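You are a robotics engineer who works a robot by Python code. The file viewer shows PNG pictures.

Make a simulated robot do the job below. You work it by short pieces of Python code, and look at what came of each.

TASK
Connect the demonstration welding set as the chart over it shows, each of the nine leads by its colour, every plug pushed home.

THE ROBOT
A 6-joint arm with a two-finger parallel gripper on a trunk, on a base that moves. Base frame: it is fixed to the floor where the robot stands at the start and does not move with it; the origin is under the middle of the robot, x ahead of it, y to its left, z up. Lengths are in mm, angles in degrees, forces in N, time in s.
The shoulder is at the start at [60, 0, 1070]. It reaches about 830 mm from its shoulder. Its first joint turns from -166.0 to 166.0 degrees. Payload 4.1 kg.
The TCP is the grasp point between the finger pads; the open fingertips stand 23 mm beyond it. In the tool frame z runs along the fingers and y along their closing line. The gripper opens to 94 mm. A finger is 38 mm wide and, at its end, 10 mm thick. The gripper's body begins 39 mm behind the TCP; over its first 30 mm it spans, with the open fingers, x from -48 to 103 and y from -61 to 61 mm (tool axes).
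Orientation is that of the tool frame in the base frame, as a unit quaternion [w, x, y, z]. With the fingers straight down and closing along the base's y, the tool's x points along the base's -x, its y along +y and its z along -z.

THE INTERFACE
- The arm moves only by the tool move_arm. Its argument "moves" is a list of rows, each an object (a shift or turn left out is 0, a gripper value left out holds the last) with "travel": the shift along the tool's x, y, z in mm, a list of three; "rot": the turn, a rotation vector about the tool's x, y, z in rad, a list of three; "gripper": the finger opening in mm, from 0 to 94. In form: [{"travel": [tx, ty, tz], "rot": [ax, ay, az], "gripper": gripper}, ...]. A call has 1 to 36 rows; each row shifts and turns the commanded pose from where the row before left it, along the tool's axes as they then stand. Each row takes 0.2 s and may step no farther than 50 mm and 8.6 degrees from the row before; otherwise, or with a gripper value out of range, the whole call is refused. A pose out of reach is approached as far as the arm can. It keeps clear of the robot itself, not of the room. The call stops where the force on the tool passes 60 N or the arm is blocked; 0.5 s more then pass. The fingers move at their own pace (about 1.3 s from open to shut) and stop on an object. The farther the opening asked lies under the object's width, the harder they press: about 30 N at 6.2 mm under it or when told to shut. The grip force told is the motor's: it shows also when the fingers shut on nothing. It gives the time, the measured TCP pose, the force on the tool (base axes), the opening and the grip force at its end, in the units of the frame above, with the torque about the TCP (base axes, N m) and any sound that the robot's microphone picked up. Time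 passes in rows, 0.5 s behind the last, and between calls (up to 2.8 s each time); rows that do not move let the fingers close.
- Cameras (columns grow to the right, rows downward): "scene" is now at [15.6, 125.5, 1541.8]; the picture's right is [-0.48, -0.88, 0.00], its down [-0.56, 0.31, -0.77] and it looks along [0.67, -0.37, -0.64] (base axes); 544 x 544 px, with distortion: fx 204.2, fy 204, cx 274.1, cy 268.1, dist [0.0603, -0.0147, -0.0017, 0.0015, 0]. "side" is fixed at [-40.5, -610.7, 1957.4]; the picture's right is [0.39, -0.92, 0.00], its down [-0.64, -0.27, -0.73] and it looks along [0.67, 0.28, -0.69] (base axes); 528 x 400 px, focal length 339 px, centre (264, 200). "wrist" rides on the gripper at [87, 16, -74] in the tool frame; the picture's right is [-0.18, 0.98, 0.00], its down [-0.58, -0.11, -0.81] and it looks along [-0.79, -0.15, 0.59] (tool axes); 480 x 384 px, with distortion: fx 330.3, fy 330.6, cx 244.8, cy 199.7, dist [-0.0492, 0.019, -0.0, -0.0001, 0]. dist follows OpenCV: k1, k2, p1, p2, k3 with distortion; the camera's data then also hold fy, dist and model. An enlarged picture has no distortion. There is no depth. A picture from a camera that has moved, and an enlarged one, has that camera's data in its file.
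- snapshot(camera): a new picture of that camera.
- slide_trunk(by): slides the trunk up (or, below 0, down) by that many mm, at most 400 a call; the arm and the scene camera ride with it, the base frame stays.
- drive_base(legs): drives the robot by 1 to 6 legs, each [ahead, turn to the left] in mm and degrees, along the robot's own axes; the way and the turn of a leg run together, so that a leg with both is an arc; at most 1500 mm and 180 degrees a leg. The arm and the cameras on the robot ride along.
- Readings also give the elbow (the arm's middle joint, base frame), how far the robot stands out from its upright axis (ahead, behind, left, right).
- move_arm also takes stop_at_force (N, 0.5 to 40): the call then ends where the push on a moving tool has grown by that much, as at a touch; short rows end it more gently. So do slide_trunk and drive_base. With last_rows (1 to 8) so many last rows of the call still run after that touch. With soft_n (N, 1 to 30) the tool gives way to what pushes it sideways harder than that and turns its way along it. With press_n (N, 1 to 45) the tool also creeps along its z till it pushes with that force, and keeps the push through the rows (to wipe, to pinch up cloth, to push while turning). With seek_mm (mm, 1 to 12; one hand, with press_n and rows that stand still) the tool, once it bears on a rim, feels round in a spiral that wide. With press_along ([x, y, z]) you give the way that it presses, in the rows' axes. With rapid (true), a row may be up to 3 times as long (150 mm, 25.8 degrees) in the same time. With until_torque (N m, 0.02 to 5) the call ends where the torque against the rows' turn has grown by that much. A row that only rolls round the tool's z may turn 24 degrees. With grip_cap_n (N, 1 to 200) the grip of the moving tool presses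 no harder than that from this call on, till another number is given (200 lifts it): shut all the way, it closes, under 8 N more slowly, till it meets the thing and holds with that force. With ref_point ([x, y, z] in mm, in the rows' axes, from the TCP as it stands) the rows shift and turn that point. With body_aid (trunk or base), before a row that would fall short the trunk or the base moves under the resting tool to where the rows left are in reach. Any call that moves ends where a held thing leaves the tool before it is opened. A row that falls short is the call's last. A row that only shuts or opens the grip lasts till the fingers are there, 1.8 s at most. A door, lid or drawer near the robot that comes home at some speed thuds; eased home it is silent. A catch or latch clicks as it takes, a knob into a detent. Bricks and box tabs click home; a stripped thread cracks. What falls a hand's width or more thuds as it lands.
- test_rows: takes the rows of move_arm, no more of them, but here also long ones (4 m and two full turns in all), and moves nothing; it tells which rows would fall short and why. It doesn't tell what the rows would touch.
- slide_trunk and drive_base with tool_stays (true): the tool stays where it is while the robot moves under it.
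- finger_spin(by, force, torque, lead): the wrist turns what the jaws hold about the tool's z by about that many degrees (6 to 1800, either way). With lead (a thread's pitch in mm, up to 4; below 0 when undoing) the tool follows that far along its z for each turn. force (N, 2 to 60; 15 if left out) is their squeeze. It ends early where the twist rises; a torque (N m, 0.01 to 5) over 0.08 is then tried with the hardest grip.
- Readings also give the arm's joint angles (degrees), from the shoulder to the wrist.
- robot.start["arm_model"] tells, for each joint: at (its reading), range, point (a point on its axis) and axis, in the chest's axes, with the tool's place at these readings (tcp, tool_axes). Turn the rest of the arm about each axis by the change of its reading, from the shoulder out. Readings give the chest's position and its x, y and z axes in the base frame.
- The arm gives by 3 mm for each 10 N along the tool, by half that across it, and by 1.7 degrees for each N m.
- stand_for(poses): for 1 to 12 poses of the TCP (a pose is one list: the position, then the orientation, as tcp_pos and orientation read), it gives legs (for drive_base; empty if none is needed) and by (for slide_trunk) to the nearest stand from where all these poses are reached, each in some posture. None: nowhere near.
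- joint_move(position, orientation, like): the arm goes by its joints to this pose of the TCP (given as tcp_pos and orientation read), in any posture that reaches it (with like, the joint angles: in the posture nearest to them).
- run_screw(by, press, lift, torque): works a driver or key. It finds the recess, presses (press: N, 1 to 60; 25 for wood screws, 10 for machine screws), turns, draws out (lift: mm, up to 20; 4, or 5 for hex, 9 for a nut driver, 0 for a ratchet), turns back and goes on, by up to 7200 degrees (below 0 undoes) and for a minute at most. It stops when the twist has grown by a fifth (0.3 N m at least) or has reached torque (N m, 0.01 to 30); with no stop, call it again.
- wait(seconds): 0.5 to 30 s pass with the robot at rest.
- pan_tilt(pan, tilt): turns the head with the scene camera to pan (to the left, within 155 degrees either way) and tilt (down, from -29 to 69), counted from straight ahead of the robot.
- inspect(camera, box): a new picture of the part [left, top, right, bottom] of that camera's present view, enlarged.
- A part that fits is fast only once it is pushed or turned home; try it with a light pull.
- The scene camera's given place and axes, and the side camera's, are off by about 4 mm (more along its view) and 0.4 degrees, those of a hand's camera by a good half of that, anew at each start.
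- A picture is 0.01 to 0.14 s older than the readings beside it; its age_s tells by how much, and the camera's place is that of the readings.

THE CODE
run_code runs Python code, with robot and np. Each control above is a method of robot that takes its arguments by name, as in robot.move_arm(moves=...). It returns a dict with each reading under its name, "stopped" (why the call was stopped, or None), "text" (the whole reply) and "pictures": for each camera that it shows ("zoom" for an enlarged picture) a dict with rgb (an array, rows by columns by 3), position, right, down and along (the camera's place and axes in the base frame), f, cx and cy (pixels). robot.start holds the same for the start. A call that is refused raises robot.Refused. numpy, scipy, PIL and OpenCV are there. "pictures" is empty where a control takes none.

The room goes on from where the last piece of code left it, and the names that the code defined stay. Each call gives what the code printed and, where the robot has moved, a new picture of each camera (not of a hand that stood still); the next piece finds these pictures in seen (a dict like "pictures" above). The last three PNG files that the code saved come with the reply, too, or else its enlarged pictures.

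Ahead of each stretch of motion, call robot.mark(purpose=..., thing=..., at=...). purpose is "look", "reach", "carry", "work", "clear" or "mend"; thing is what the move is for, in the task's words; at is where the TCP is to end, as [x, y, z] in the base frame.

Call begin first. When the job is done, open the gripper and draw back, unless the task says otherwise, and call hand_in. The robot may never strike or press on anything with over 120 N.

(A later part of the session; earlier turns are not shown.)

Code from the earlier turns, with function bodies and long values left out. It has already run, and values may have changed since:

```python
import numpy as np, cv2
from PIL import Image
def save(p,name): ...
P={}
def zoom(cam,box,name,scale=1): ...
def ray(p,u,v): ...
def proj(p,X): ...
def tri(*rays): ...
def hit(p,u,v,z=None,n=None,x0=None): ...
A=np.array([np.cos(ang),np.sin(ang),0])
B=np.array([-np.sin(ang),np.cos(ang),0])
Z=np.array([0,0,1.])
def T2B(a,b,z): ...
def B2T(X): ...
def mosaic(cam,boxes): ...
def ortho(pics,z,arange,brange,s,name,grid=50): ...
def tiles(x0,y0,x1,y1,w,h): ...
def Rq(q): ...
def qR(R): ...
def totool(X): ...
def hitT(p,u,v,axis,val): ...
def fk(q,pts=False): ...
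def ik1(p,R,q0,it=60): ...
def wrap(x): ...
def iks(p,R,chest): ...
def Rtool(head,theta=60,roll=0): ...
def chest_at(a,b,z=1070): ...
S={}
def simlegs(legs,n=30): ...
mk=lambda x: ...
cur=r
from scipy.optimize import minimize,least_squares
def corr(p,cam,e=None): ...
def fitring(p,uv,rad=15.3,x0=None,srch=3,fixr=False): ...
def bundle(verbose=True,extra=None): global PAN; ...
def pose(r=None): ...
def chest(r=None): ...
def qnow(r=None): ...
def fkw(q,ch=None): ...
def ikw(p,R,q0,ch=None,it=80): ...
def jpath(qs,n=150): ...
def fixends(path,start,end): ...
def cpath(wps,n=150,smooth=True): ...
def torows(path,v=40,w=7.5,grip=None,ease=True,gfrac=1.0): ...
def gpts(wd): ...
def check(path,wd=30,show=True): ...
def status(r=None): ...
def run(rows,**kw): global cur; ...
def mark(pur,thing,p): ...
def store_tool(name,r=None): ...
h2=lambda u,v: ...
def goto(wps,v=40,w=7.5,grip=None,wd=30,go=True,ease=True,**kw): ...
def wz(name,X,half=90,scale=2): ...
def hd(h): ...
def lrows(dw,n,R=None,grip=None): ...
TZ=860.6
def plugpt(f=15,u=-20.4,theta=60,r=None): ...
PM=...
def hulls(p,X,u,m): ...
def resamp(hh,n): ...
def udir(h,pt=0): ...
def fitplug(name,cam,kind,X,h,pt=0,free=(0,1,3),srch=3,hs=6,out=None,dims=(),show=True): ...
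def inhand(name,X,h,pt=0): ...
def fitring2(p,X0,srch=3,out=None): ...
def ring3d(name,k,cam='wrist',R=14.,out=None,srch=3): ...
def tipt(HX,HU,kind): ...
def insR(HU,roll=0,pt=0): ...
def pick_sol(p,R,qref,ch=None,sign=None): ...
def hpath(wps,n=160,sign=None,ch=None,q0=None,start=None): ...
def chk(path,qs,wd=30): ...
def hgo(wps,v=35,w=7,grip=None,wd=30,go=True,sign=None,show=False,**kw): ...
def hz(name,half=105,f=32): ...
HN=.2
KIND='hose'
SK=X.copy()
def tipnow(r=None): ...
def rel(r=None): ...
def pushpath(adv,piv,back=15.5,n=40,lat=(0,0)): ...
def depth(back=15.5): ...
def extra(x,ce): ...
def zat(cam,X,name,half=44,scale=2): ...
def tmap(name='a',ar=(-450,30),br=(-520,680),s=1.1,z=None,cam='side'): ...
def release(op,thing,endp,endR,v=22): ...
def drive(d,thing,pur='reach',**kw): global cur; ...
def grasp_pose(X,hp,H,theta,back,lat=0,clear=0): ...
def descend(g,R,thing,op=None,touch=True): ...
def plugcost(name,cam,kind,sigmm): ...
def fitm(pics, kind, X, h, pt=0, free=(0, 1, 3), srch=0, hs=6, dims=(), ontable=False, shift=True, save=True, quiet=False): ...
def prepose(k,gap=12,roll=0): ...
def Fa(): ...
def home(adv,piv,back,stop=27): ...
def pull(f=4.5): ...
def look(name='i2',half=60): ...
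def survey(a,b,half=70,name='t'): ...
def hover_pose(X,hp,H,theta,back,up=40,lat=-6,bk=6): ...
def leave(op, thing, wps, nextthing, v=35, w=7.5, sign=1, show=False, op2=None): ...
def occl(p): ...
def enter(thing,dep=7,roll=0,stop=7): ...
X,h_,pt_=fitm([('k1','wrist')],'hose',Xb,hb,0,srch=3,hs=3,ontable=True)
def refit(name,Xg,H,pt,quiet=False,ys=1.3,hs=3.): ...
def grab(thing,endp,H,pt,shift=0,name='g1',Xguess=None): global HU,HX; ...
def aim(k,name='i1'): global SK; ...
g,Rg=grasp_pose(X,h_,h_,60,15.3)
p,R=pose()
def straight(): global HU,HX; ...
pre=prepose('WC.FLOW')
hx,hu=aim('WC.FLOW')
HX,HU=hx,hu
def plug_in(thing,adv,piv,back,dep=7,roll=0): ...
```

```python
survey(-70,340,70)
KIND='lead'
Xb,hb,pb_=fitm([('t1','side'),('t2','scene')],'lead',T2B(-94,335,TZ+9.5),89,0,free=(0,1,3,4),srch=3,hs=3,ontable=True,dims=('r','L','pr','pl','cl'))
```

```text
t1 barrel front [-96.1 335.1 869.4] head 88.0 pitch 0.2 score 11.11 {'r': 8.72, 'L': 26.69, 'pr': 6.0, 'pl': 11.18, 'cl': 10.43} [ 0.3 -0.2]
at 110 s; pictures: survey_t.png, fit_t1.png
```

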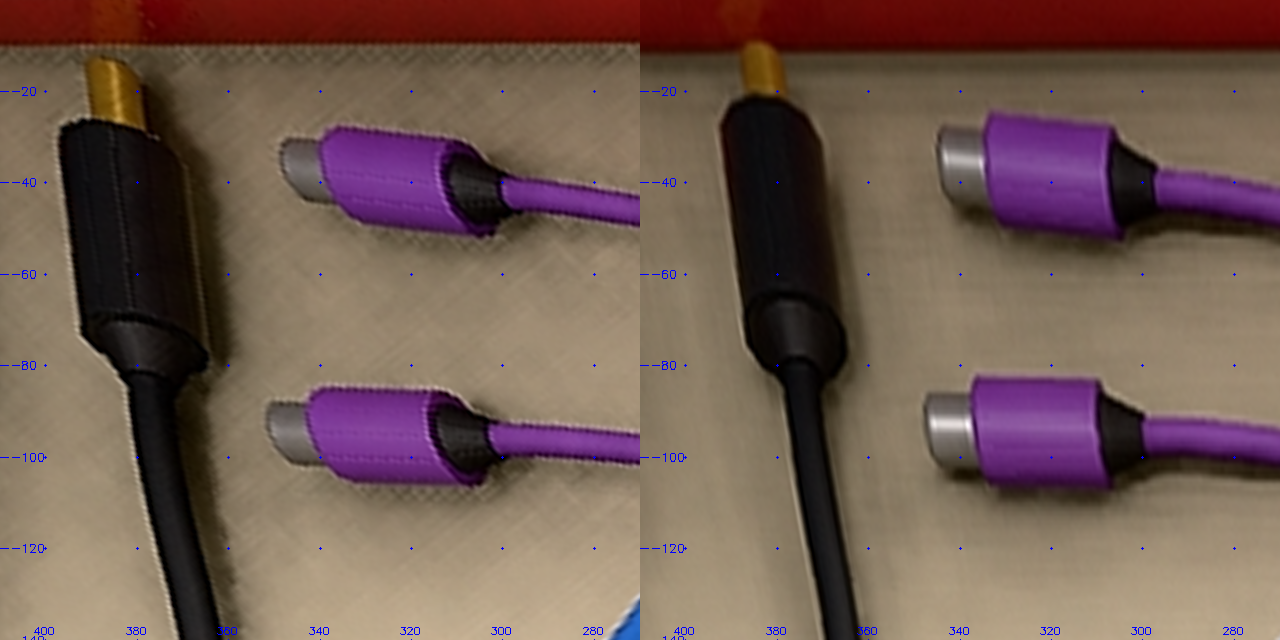

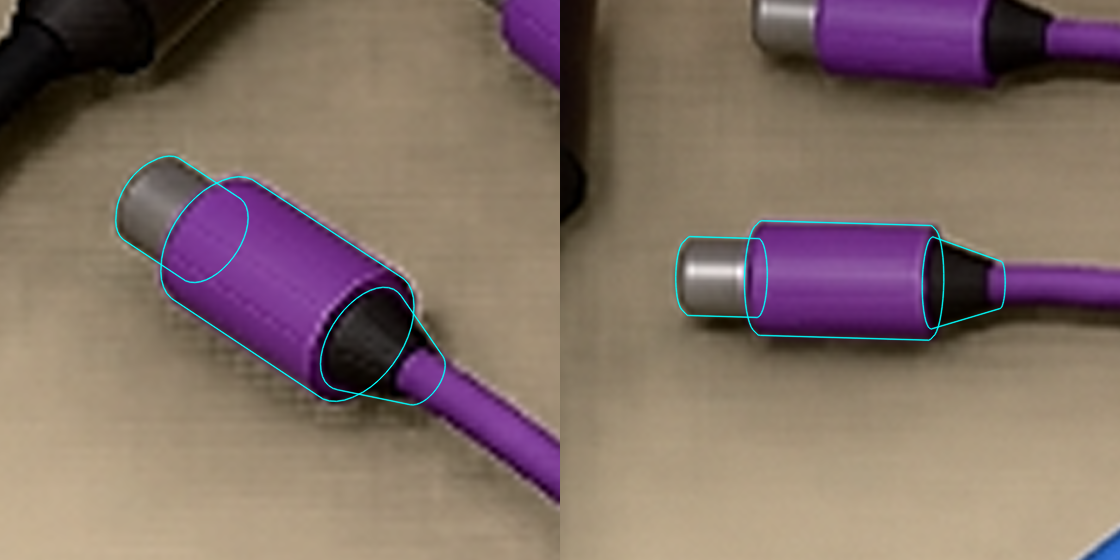

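```python
PM['lead'].update(r=9,L=27.3,pr=6,pl=11,cl=9)
hv=hover_pose(Xb,hb,hb,58,21.5,lat=-5);print(iks(*hv,chest()))
leave(22,'blue hose, second plug',[(T2B(-105,500,1015),None),(T2B(-110,380,1000),None),hv],'purple lead, first plug',op2=30,show=True)
wz('k1',Xb-hd(hb)*12,100);X,h_,pt_=fitm([('k1','wrist')],'lead',Xb,hb,0,srch=3,hs=3,ontable=True,dims=('r','L','pr','pl'))
```

```text
[array([100.9,  56.1,  74.3,  59.9,  75.8,  50.9]), array([ 100.9,   56.1,   74.3, -120.1,  -75.8, -129.1])]
panel gap f/b, table gap f/b [ 3.7 39.6 39.4 43.3] limit margin 28.1 j1 max 101 end q [100.9  56.1  74.3  59.9  75.8  50.9]
[[ -40.2  564.2  935.9   74.1   54.4   57.5   79.5   56.8  -43.6  143.9]
 [ -61.7  562.9  964.2   74.    53.2   51.2   86.2   57.9  -44.3  143.5]
 [ -82.5  543.8  991.3   71.9   53.7   43.2   94.5   58.3  -42.3  141.4]
 [ -99.4  514.7 1011.7   68.    55.9   35.5  102.1   58.7  -37.4  137.2]
 [-108.5  485.5 1014.6   62.2   59.4   30.5  106.8   59.   -29.6  130.8]
 [-112.8  448.9 1011.6   55.1   65.    26.6  109.8   59.3  -18.9  122.3]
 [-113.1  409.9 1006.1   47.8   72.3   24.6  110.5   59.5   -5.4  111.7]
 [-109.3  376.2  998.9   41.9   80.3   25.4  107.9   59.7   11.1   99.1]
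 [-103.8  347.4  983.1   39.7   88.3   30.6  101.7   59.8   30.4   84.5]
 [ -98.1  320.7  957.5   45.3   95.7   41.1   90.9   59.9   52.5   68.1]]
t 111.2 stop: None | tcp [-41.1 563.9 934.6] head -1.3 theta 74.2 roll 0.1 | F(a,b,z) [ 0.3 -0.5  0.6] w 22.4 gf 0.1 q [ 54.4  57.9  78.9  57.3 -43.5 143.3] chest z 1069.8
   >> mean force: [0.11, -0.16, -0.08]
   >> joints allow a turn about the tool's z of: [30.0, -310.0]
t 115.3 stop: None | tcp [-96.8 298.1 929.8] head 87.7 theta 57.7 roll -0.1 | F(a,b,z) [ 0.8  0.2 -0.4] w 30.3 gf 0.1 q [100.9  55.4  75.5  60.1  75.1  50.6] chest z 1069.8
   >> joints allow a turn about the tool's z of: [120.0, -220.0]
k1 barrel front [-96.7 335.  869.4] head 88.6 pitch 0.0 score 4.63 {'r': 8.78, 'L': 26.59, 'pr': 5.87, 'pl': 11.13} []
at 115 s; pictures: scene, wrist, side, fit_k1.png
```

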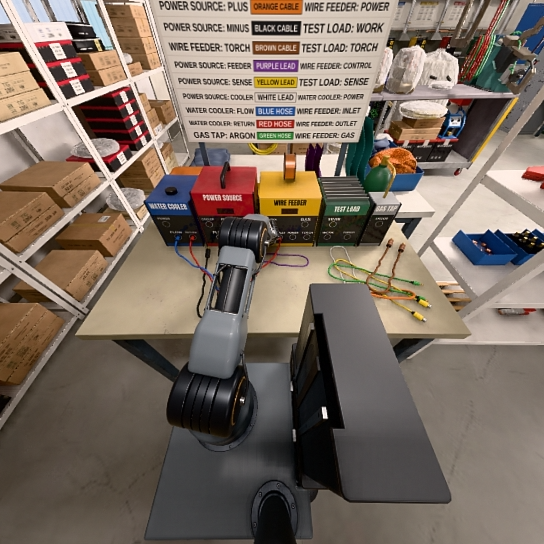

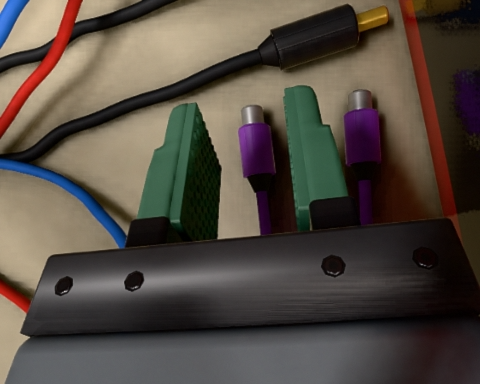

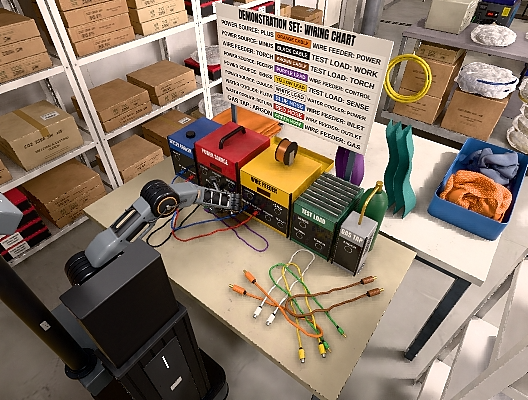

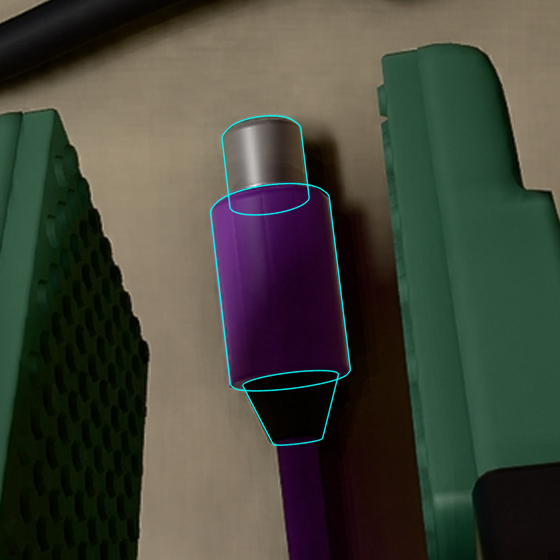

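```python
PM['lead'].update(r=8.85,L=26.8,pr=5.9,pl=11.1)
def descend(g,R,thing,op=None,stop=2.8):
    mark('reach',thing,g)
    rows=torows(cpath([pose(),(g+Z*20,R),(g+Z*3,R)]),5,3,op,ease=False)+lrows(-Z*6,5,R)
    run(rows,stop_at_force=stop);dz=pose()[0][2]-g[2];print('above aim by %.1f'%dz);return abs(dz)<1.8
g,Rg=grasp_pose(X,h_,h_,58,20.5)
if descend(g,Rg,'purple lead, first plug'):
    grab('purple lead, first plug to WIRE FEEDER: CONTROL',T2B(-60,145,1010),h_,0,Xguess=X)
    assert 15<cur['width']<18.5
    p,R=pose()
    hgo([(p+Z*40+B*8,Rtool(h_,58)),(T2B(-170,400,1060),None),(T2B(-290,500,1170),Rtool(65,72))],v=26,w=6,wd=18,sign=1)
    zoom('side',[100,130,300,282],'c',2)
```

```text
t 118.4 stop: stopped in row 13: the force on the tool changed by as much as was asked; the commanded pose now lies on the row's line, as far along as the tool got | tcp [-96.9 305.8 888.9] head 88.9 theta 58.4 roll 0.0 | F(a,b,z) [-1.   0.9  1.4] w 30.3 gf 0.1 q [100.2  60.9  73.3  61.1  74.1  47.5] chest z 1069.8
   >> joints allow a turn about the tool's z of: [120.0, -220.0]
   >> stopped in row 13: the force on the tool changed by as much as was asked; the commanded pose now lies on the row's line, as far along as the tool got
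above aim by 0.6
t 119.4 stop: None | tcp [-96.3 304.6 887.2] head 88.7 theta 58.3 roll 0.0 | F(a,b,z) [ 0.4 -0.7  1.2] w 16.8 gf 30.1 q [100.3  60.9  73.3  61.   74.1  47.5] chest z 1069.8
   >> mean force: [0.21, -0.21, 0.53]
   >> joints allow a turn about the tool's z of: [120.0, -220.0]
g1 [0.02, 1.9, 33.98] [0.525, 0.034, 0.851] corner ahead of barrel 0.6 score 3.50
panel gap f/b, table gap f/b [64.5 42.4 -1.7 13. ] limit margin 17.0 j1 max 100 end q [ 71.7  -5.8 130.   99.3  44.3  59.1]
Traceback (most recent call last):
  File "code54", line 12, in <module>
    hgo([(p+Z*40+B*8,Rtool(h_,58)),(T2B(-170,400,1060),None),(T2B(-290,500,1170),Rtool(65,72))],v=26,w=6,wd=18,sign=1)
    ~~~^^^^^^^^^^^^^^^^^^^^^^^^^^^^^^^^^^^^^^^^^^^^^^^^^^^^^^^^^^^^^^^^^^^^^^^^^^^^^^^^^^^^^^^^^^^^^^^^^^^^^^^^^^^^^^^
  File "code30", line 38, in hgo
    assert m[:2].min()>0 and m[2:].min()>-1
           ^^^^^^^^^^^^^^^^^^^^^^^^^^^^^^^^
AssertionError
at 119 s; pictures: scene, wrist, side, g1.png
```

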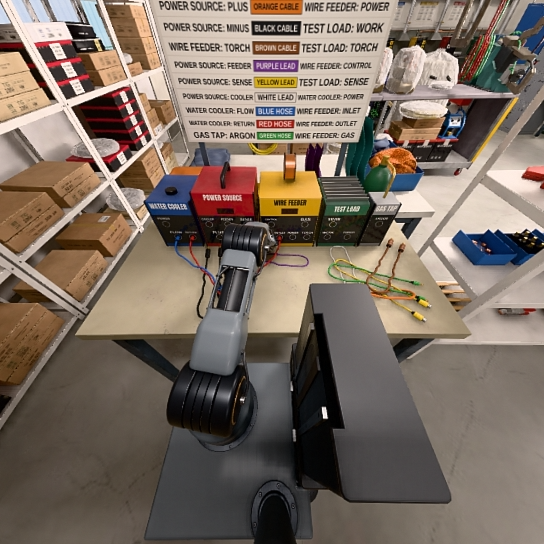

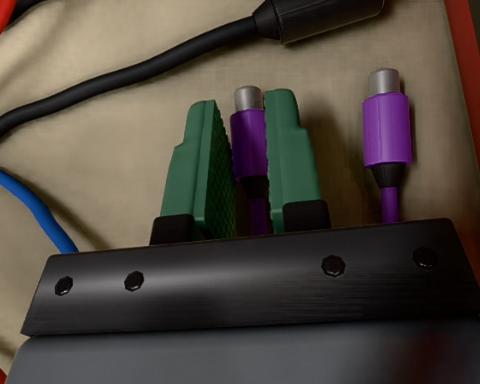

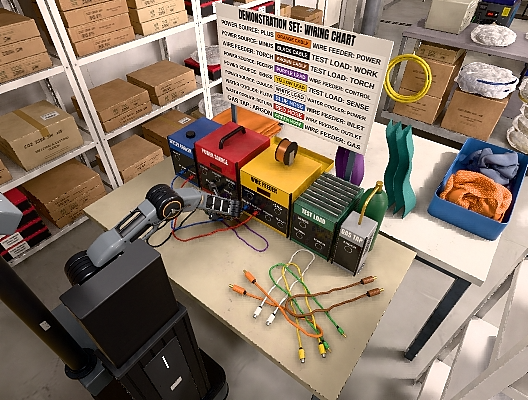

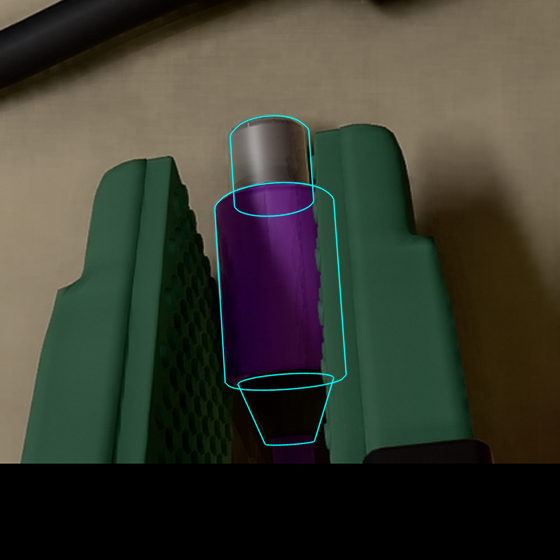

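```python
def hgo(wps,v=35,w=7,grip=None,wd=30,go=True,sign=None,show=False,**kw):
    path,qs=hpath(wps,sign=sign);m=chk(path,qs,wd);rows=torows(path,v,w,grip)
    if show: print(np.array([np.r_[B2T(p),np.degrees(np.arccos(-R[2,2])),q] for (p,R),q in list(zip(path,qs))[::16]]))
    t=robot.test_rows(moves=rows[:36])['text']
    if 'every row' not in t: print(len(rows),t);raise RuntimeError('reach')
    if go:
        assert m[:2].min()>0 and m[2:].min()>-3
        return run(rows,**kw)
    print(len(rows),'rows ok')
def held_fit(name,Xguess,pt,zr=0):
    global HX,HU
    p,R=P[name]['tp'],P[name]['tR'];y=R[:,1];H=np.degrees(np.arctan2(y@A,-y@B));t=np.arccos(-R[2,2])
    Xg=Xguess.copy();Xg-=hd(H+90)*((Xg-p)@hd(H+90));Xg[2]=p[2]-23*np.cos(t)-18.3*np.sin(t)+PM[KIND]['r']+zr+max(0,np.sin(np.radians(pt))*PM[KIND]['L'])
    HX,HU=refit(name,Xg,H,pt,ys=.7,hs=2)
def grab(thing,endp,H,pt,shift=0,name='g1',Xguess=None,zr=0):
    mark('carry',thing,endp)
    run(lrows(Z*.3+hd(H)*shift,1)+[{'gripper':0},{'gripper':0}])
    wz(name,Xguess-hd(H)*5,80 if KIND=='hose' else 105);held_fit(name,Xguess,pt,zr)
held_fit('g1',X,0)
p,R=pose()
hgo([(p+Z*40+B*8,Rtool(h_,58)),(T2B(-170,400,1060),None),(T2B(-270,500,1170),Rtool(65,72))],v=26,w=6,wd=18,sign=1)
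zoom('side',[100,130,300,282],'c',2)
```

```text
g1 [-0.64, 1.23, 34.77] [0.525, 0.035, 0.851] corner ahead of barrel 0.3 score 2.62
panel gap f/b, table gap f/b [64.5 42.4 -1.7 13. ] limit margin 20.6 j1 max 100 end q [ 72.8  -2.4 126.4  98.4  45.2  59.5]
t 123.4 stop: None | tcp [-269.4  501.6 1172.1] head 65.2 theta 71.8 roll 0.1 | F(a,b,z) [-0.3 -0.5 -0.9] w 16.5 gf 30.0 q [ 72.5  -2.3 126.1  98.   44.9  60. ] chest z 1069.8
   >> joints allow a turn about the tool's z of: [110.0, -230.0]
at 123 s; pictures: scene, wrist, side, g1.png, c.png
```

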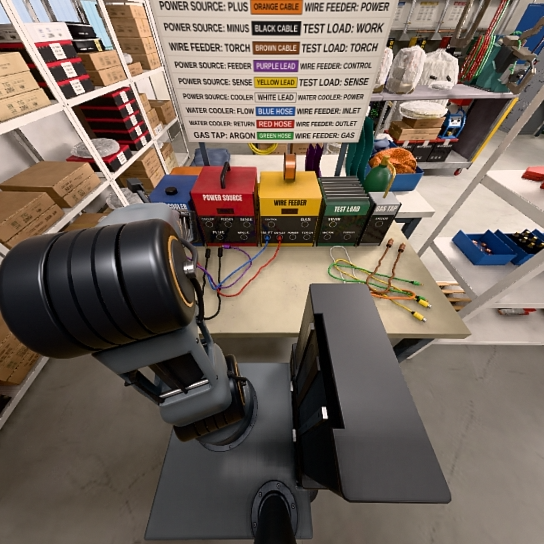

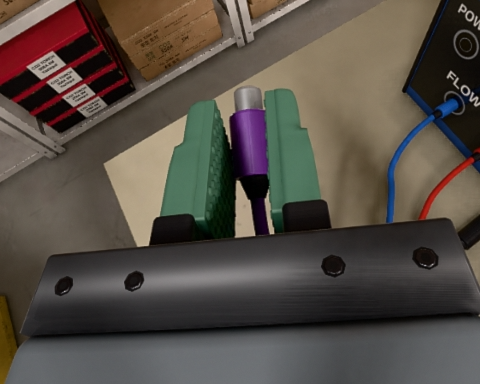

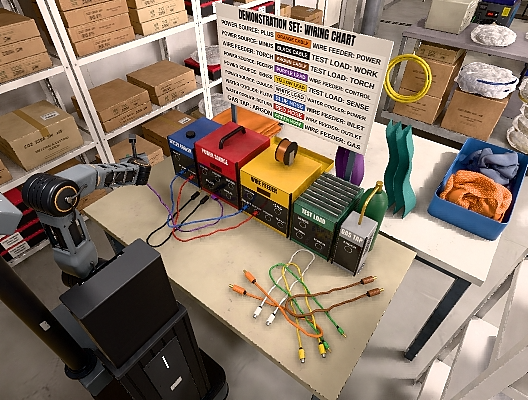

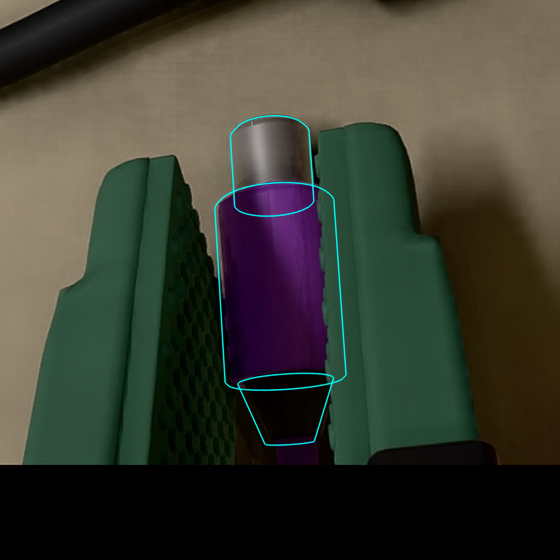

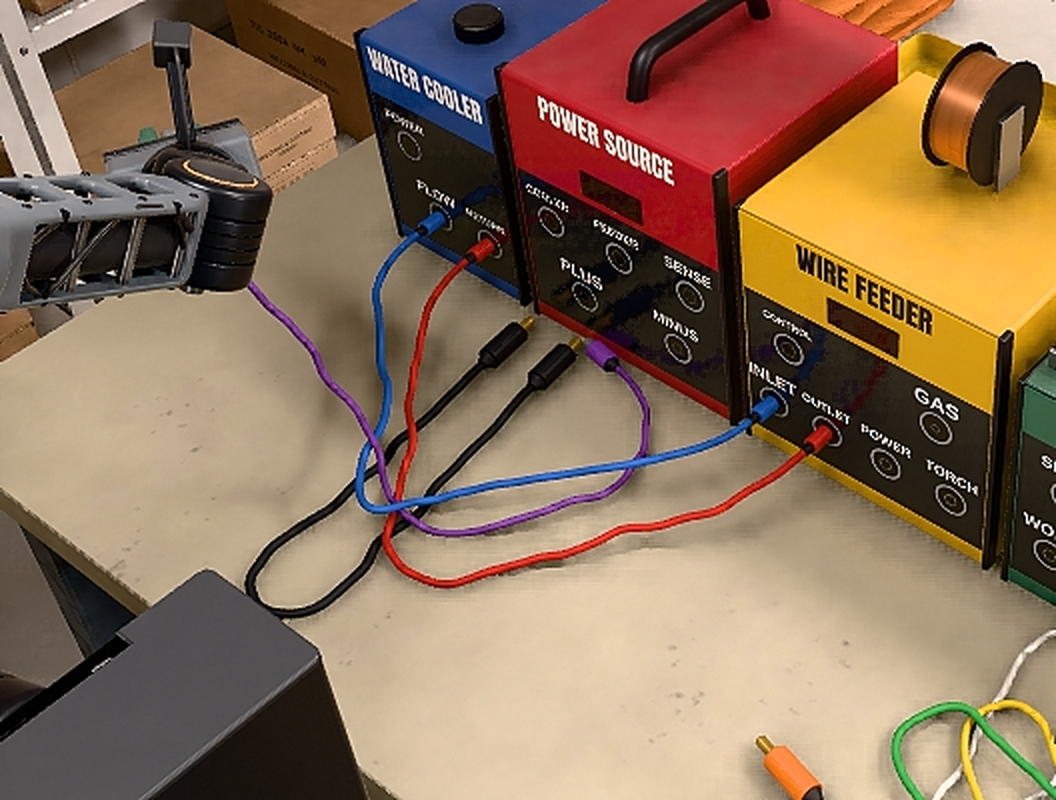

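```python
tg=(T2B(-420,410,1425),Rtool(72,92));print(iks(*tg,chest()))
hgo([(T2B(-345,470,1300),None),tg],v=28,w=6,wd=18,sign=1,show=True)
zoom('side',[100,130,300,282],'c',2)
```

```text
[array([ 93.2, -36.3, 119.5,  90.2,  74.8,  96.5]), array([ 93.2, -36.3, 119.5, -89.8, -74.8, -83.5])]
panel gap f/b, table gap f/b [237.1 270.1 286.2 282.1] limit margin 19.0 j1 max 93 end q [ 93.2 -36.3 119.5  90.2  74.8  96.5]
[[-269.4  501.6 1172.1   71.8   72.7   -2.3  125.8   97.5   45.1   60.5]
 [-285.   496.8 1198.9   74.8   73.6   -6.5  126.9   96.8   48.1   64.1]
 [-300.5  490.8 1225.4   77.8   74.6  -10.6  127.6   96.1   51.1   67.8]
 [-316.   484.1 1251.7   80.6   75.8  -14.6  127.9   95.3   54.1   71.4]
 [-331.4  476.7 1277.6   83.2   77.2  -18.3  127.9   94.6   57.1   75. ]
 [-346.9  469.  1303.1   85.5   78.7  -21.8  127.4   93.9   60.    78.6]
 [-362.2  460.  1328.4   87.5   80.5  -25.1  126.6   93.1   63.    82.2]
 [-377.2  449.2 1353.4   89.2   82.9  -28.2  125.4   92.4   66.    85.9]
 [-391.9  436.9 1378.1   90.6   85.8  -31.2  123.8   91.7   69.    89.5]
 [-406.4  423.4 1402.4   91.5   89.3  -33.9  121.8   90.9   72.    93.1]]
t 126.6 stop: None | tcp [-421.4  410.9 1424.9] head 71.7 theta 92.2 roll -0.2 | F(a,b,z) [ 0.5 -0.1 -0.7] w 16.5 gf 30.0 q [ 92.9 -36.9 120.   90.2  74.1  96.3] chest z 1069.8
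   >> joints allow a turn about the tool's z of: [70.0, -260.0]
at 127 s; pictures: scene, wrist, side, c.png
```

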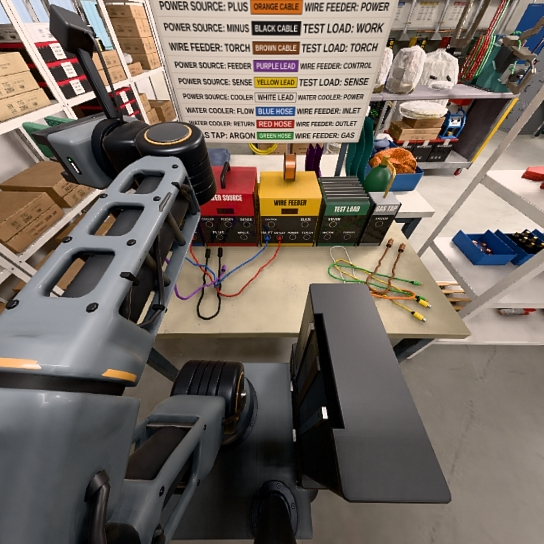

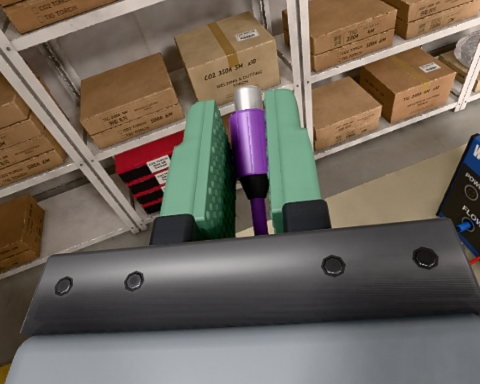

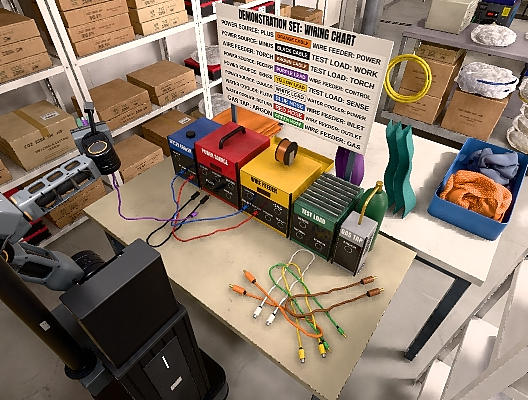

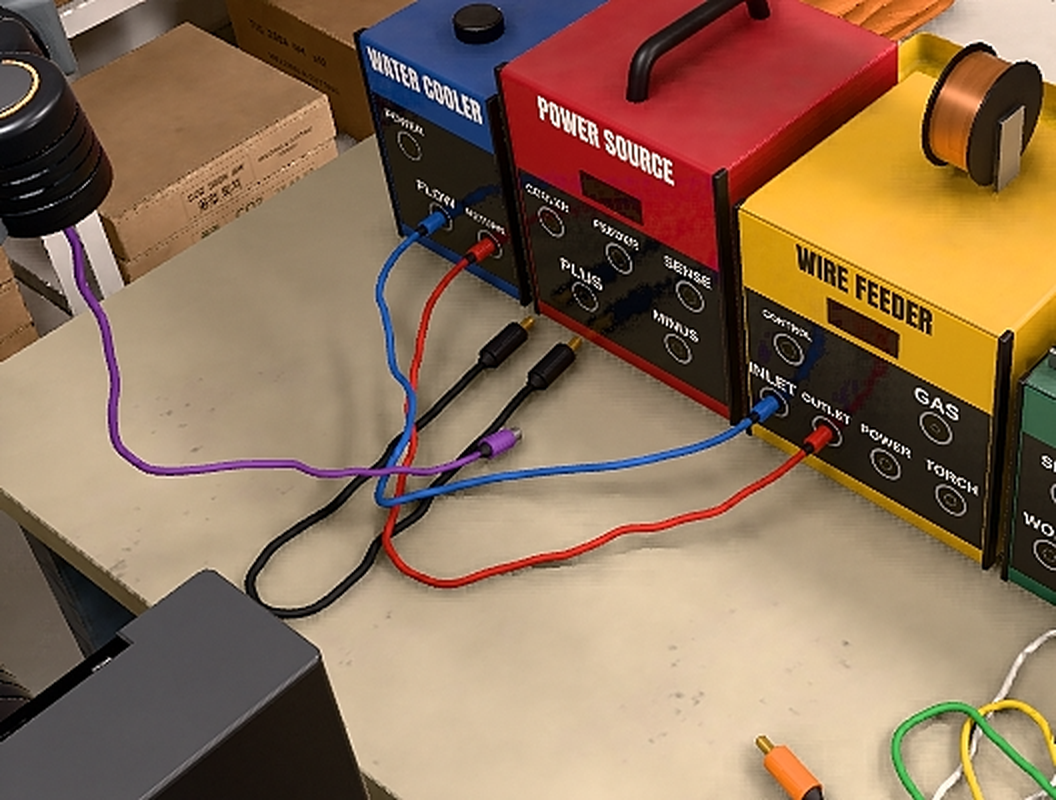

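```python
ps=corr(P['c'],'side');pe=corr(zoom('scene',[160,235,260,335],'b',2),'scene')
print(B2T(hit(ps,*h2(503,441),z=TZ+10)))
```

```text
[-147.1  347.2  870.6]
at 130 s; pictures: b.png
```

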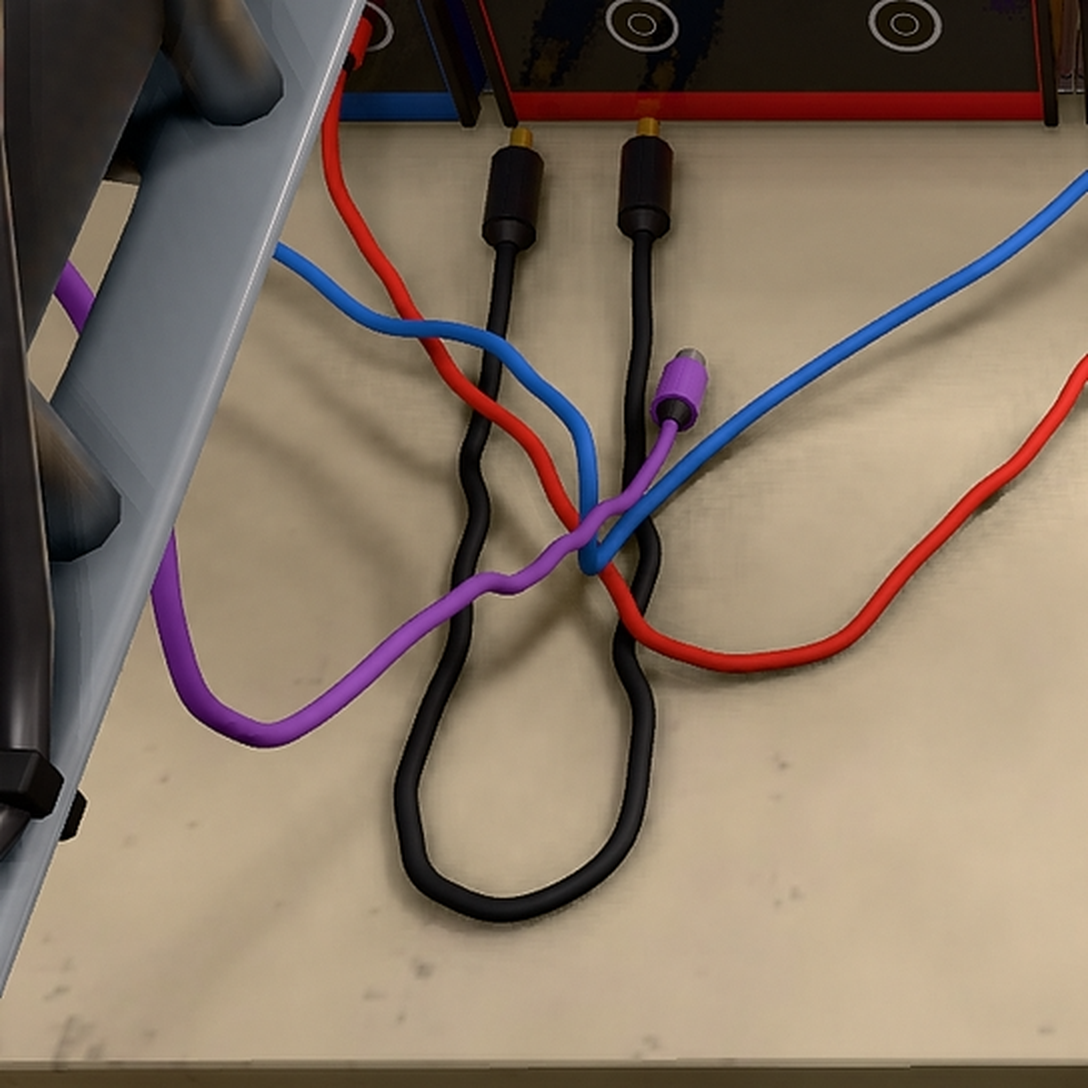

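```python
print('apex',B2T(tri(ray(ps,*h2(130,460)),ray(pe,*h2(265,738)))[0]))
tg=(T2B(-270,350,1590),Rtool(60,108));print(iks(*tg,chest()))
hgo([(T2B(-350,385,1520),None),tg],v=22,w=5,wd=18,sign=1,show=True)
ps=corr(zoom('side',[90,100,290,252],'c',2),'side');pe=corr(zoom('scene',[150,170,290,310],'b',2),'scene')
```

```text
apex [-441.2  364.8 1071. ]
[array([ 99.3,  -7.5,  77.1, 100.9,  64.7, 104.5]), array([ 99.3,  -7.5,  77.1, -79.1, -64.7, -75.5])]
panel gap f/b, table gap f/b [1.0e+09 1.0e+09 5.4e+02 5.1e+02] limit margin 27.2 j1 max 99 end q [ 99.3  -7.5  77.1 100.9  64.7 104.5]
[[-421.4  410.9 1424.9   92.2   92.9  -36.8  119.8   90.3   74.1   96.3]
 [-408.8  406.9 1444.8   93.7   93.5  -34.5  116.    91.4   73.2   97.1]
 [-395.6  402.3 1464.1   95.3   94.2  -32.1  112.1   92.4   72.2   98. ]
 [-381.9  397.3 1482.5   96.9   94.9  -29.5  108.1   93.5   71.3   98.8]
 [-367.5  391.8 1500.2   98.5   95.5  -26.8  104.1   94.6   70.3   99.6]
 [-352.7  386.1 1517.1  100.    96.2  -24.   100.    95.6   69.4  100.5]
 [-337.3  379.8 1533.2  101.6   96.8  -21.    95.8   96.7   68.4  101.3]
 [-321.1  373.  1548.7  103.2   97.4  -17.9   91.4   97.8   67.5  102.1]
 [-304.3  365.6 1563.5  104.8   98.1  -14.5   86.8   98.8   66.5  102.9]
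 [-286.9  357.8 1577.5  106.4   98.7  -11.    81.9   99.9   65.6  103.8]]
t 134.7 stop: None | tcp [-269.2  351.5 1589.4] head 60.1 theta 107.9 roll 0.2 | F(a,b,z) [-0.1  0.2 -1.5] w 16.5 gf 30.1 q [ 99.2  -7.4  77.3 100.9  64.8 104.5] chest z 1069.8
   >> joints allow a turn about the tool's z of: [60.0, -270.0]
at 136 s; pictures: scene, wrist, side, c.png, b.png
```

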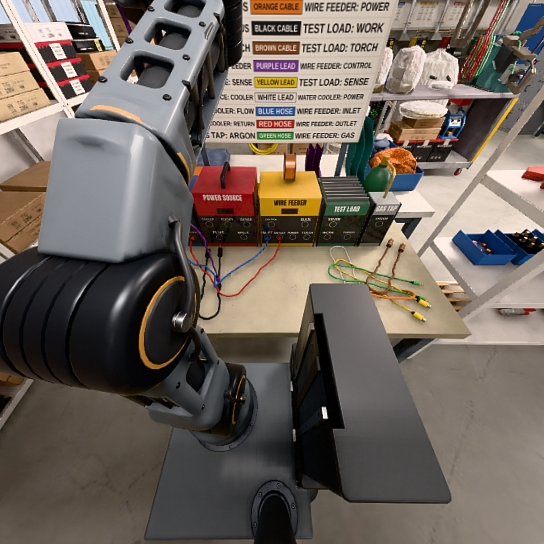

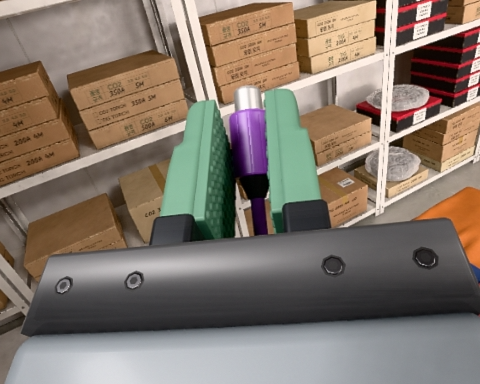

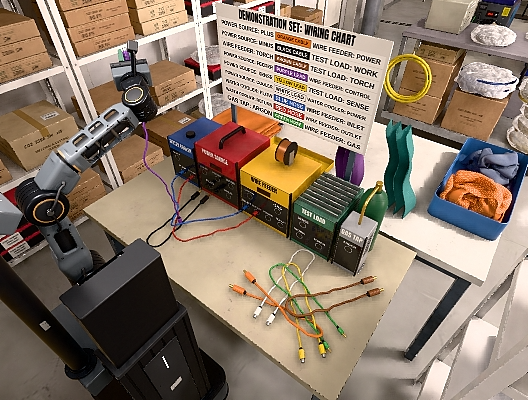

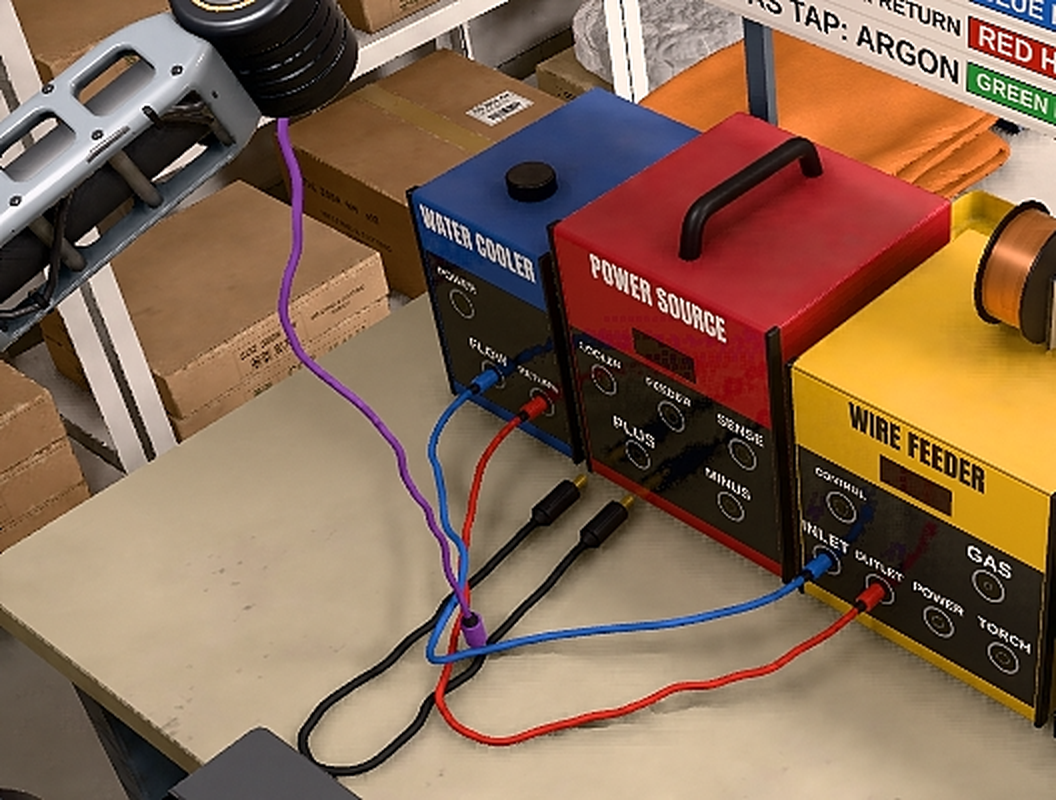

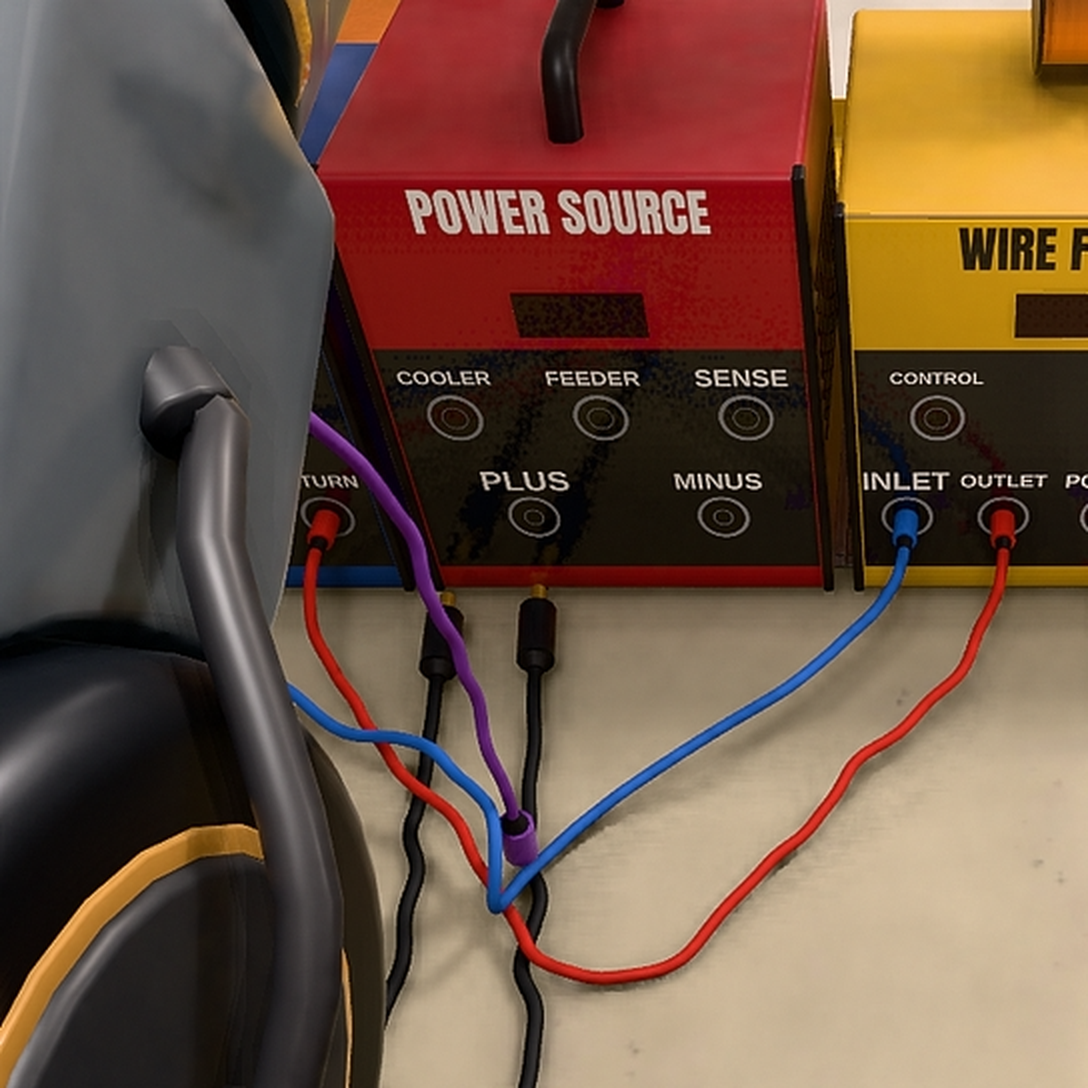

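```python
print('plug',B2T(tri(ray(ps,*h2(474,630)),ray(pe,*h2(520,838)))[0]))
tg=(T2B(-262,345,1655),Rtool(52,112));print(iks(*tg,chest()))
hgo([tg],v=18,w=4,wd=18,sign=1)
drive(-280,'purple lead, laid over the hoses on the way to POWER SOURCE: FEEDER','carry')
ps=corr(zoom('side',[130,130,330,282],'c',2),'side');pe=corr(zoom('scene',[150,170,290,310],'b',2),'scene')
```

```text
plug [-228.2  352.1  896.9]
[array([ 97.3,  -3.2,  62.1,  95.3,  52.9, 113.2]), array([ 97.3,  -3.2,  62.1, -84.7, -52.9, -66.8])]
panel gap f/b, table gap f/b [1.0e+09 1.0e+09 7.0e+02 6.6e+02] limit margin 50.5 j1 max 99 end q [ 97.3  -3.2  62.1  95.3  52.9 113.2]
t 137.2 stop: None | tcp [-262.4  342.8 1653.7] head 52.0 theta 111.9 roll -0.1 | F(a,b,z) [ 0.3  0.6 -0.9] w 16.5 gf 29.8 q [ 97.7  -3.4  62.4  95.4  53.4 113.1] chest z 1069.8
   >> joints allow a turn about the tool's z of: [60.0, -280.0]
t 139.5 stop: None | tcp [-260.8   63.2 1653.6] head 52.0 theta 111.9 roll -0.1 | F(a,b,z) [ 0.8 -1.2 -0.7] w 16.5 gf 30.0 q [ 97.5  -3.4  62.4  95.4  53.3 113. ] chest z 1069.7
base [-646.8  -89.4 1069.7] [214.8, -209.9, 75.1]
at 141 s; pictures: scene, wrist, side, c.png, b.png
```

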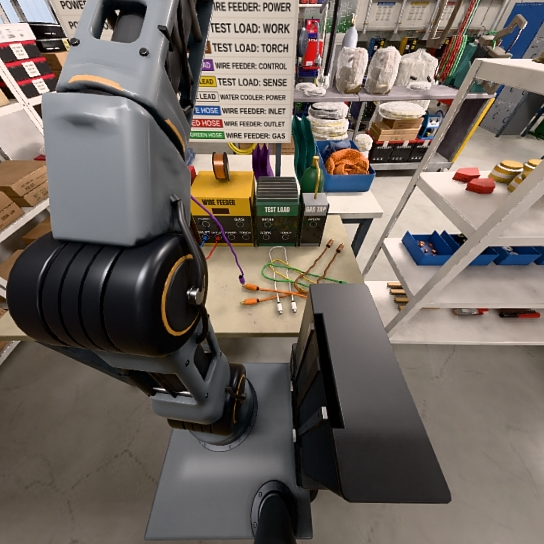

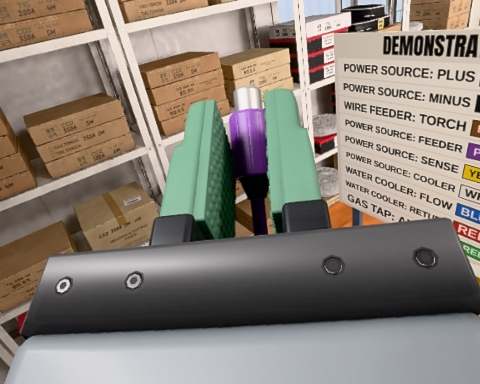

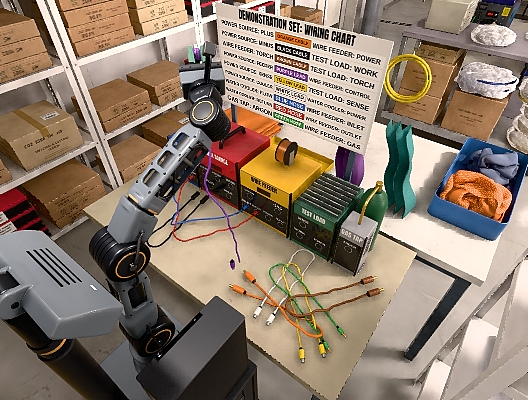

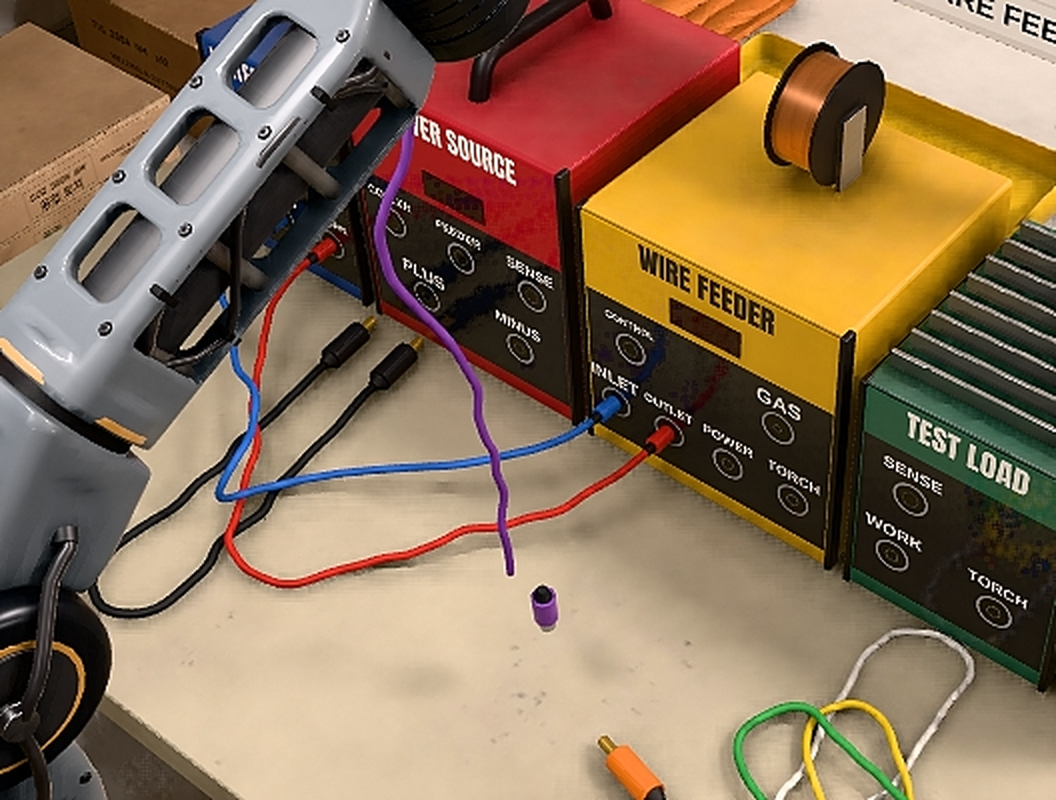

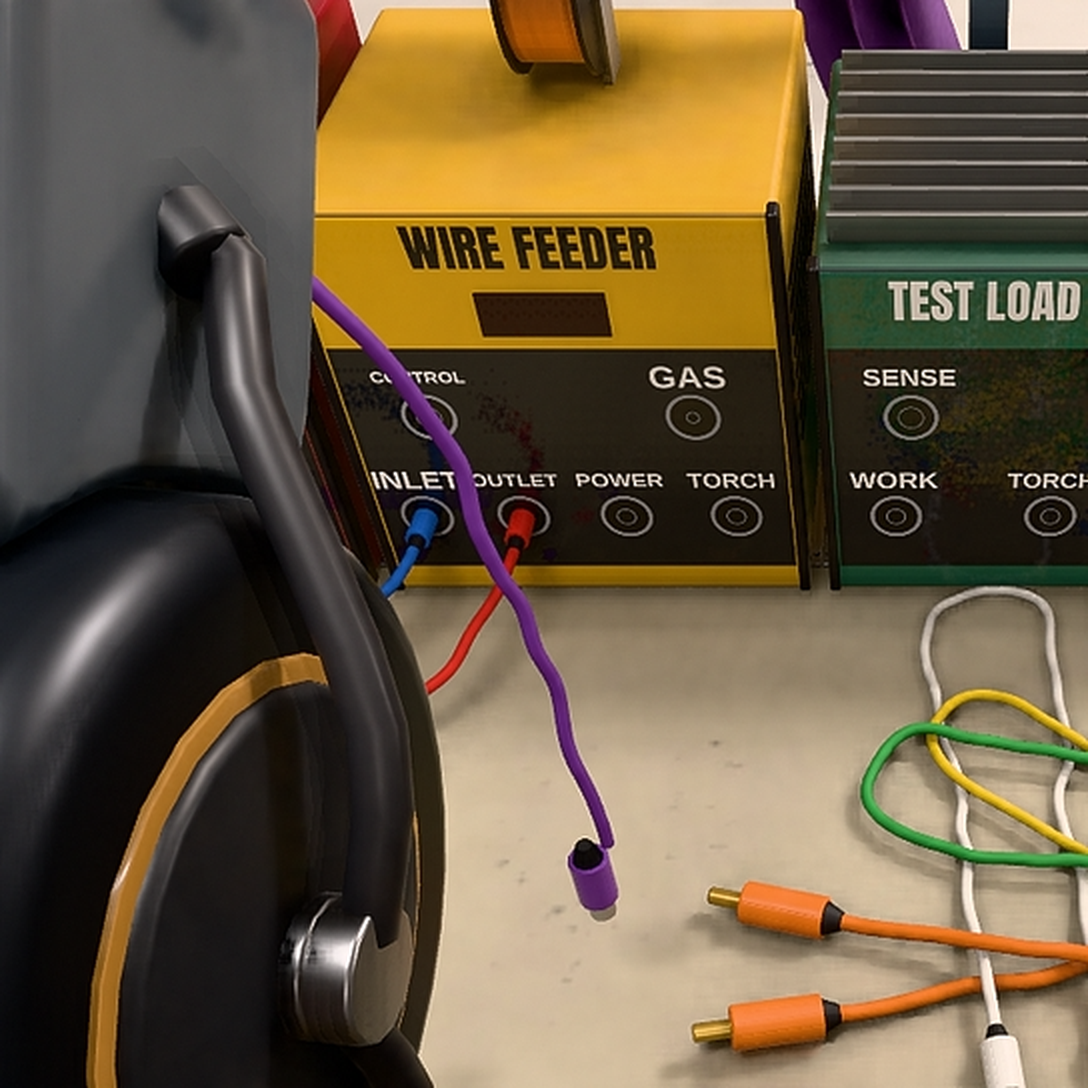

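```python
print('plug',B2T(tri(ray(ps,*h2(545,607)),ray(pe,*h2(595,880)))[0]))
ps=corr(zoom('side',[180,200,290,284],'c',2),'side');pe=corr(zoom('scene',[195,225,290,320],'b',2),'scene')
```

```text
plug [-235.    42.7  918.3]
at 144 s; pictures: c.png, b.png
```

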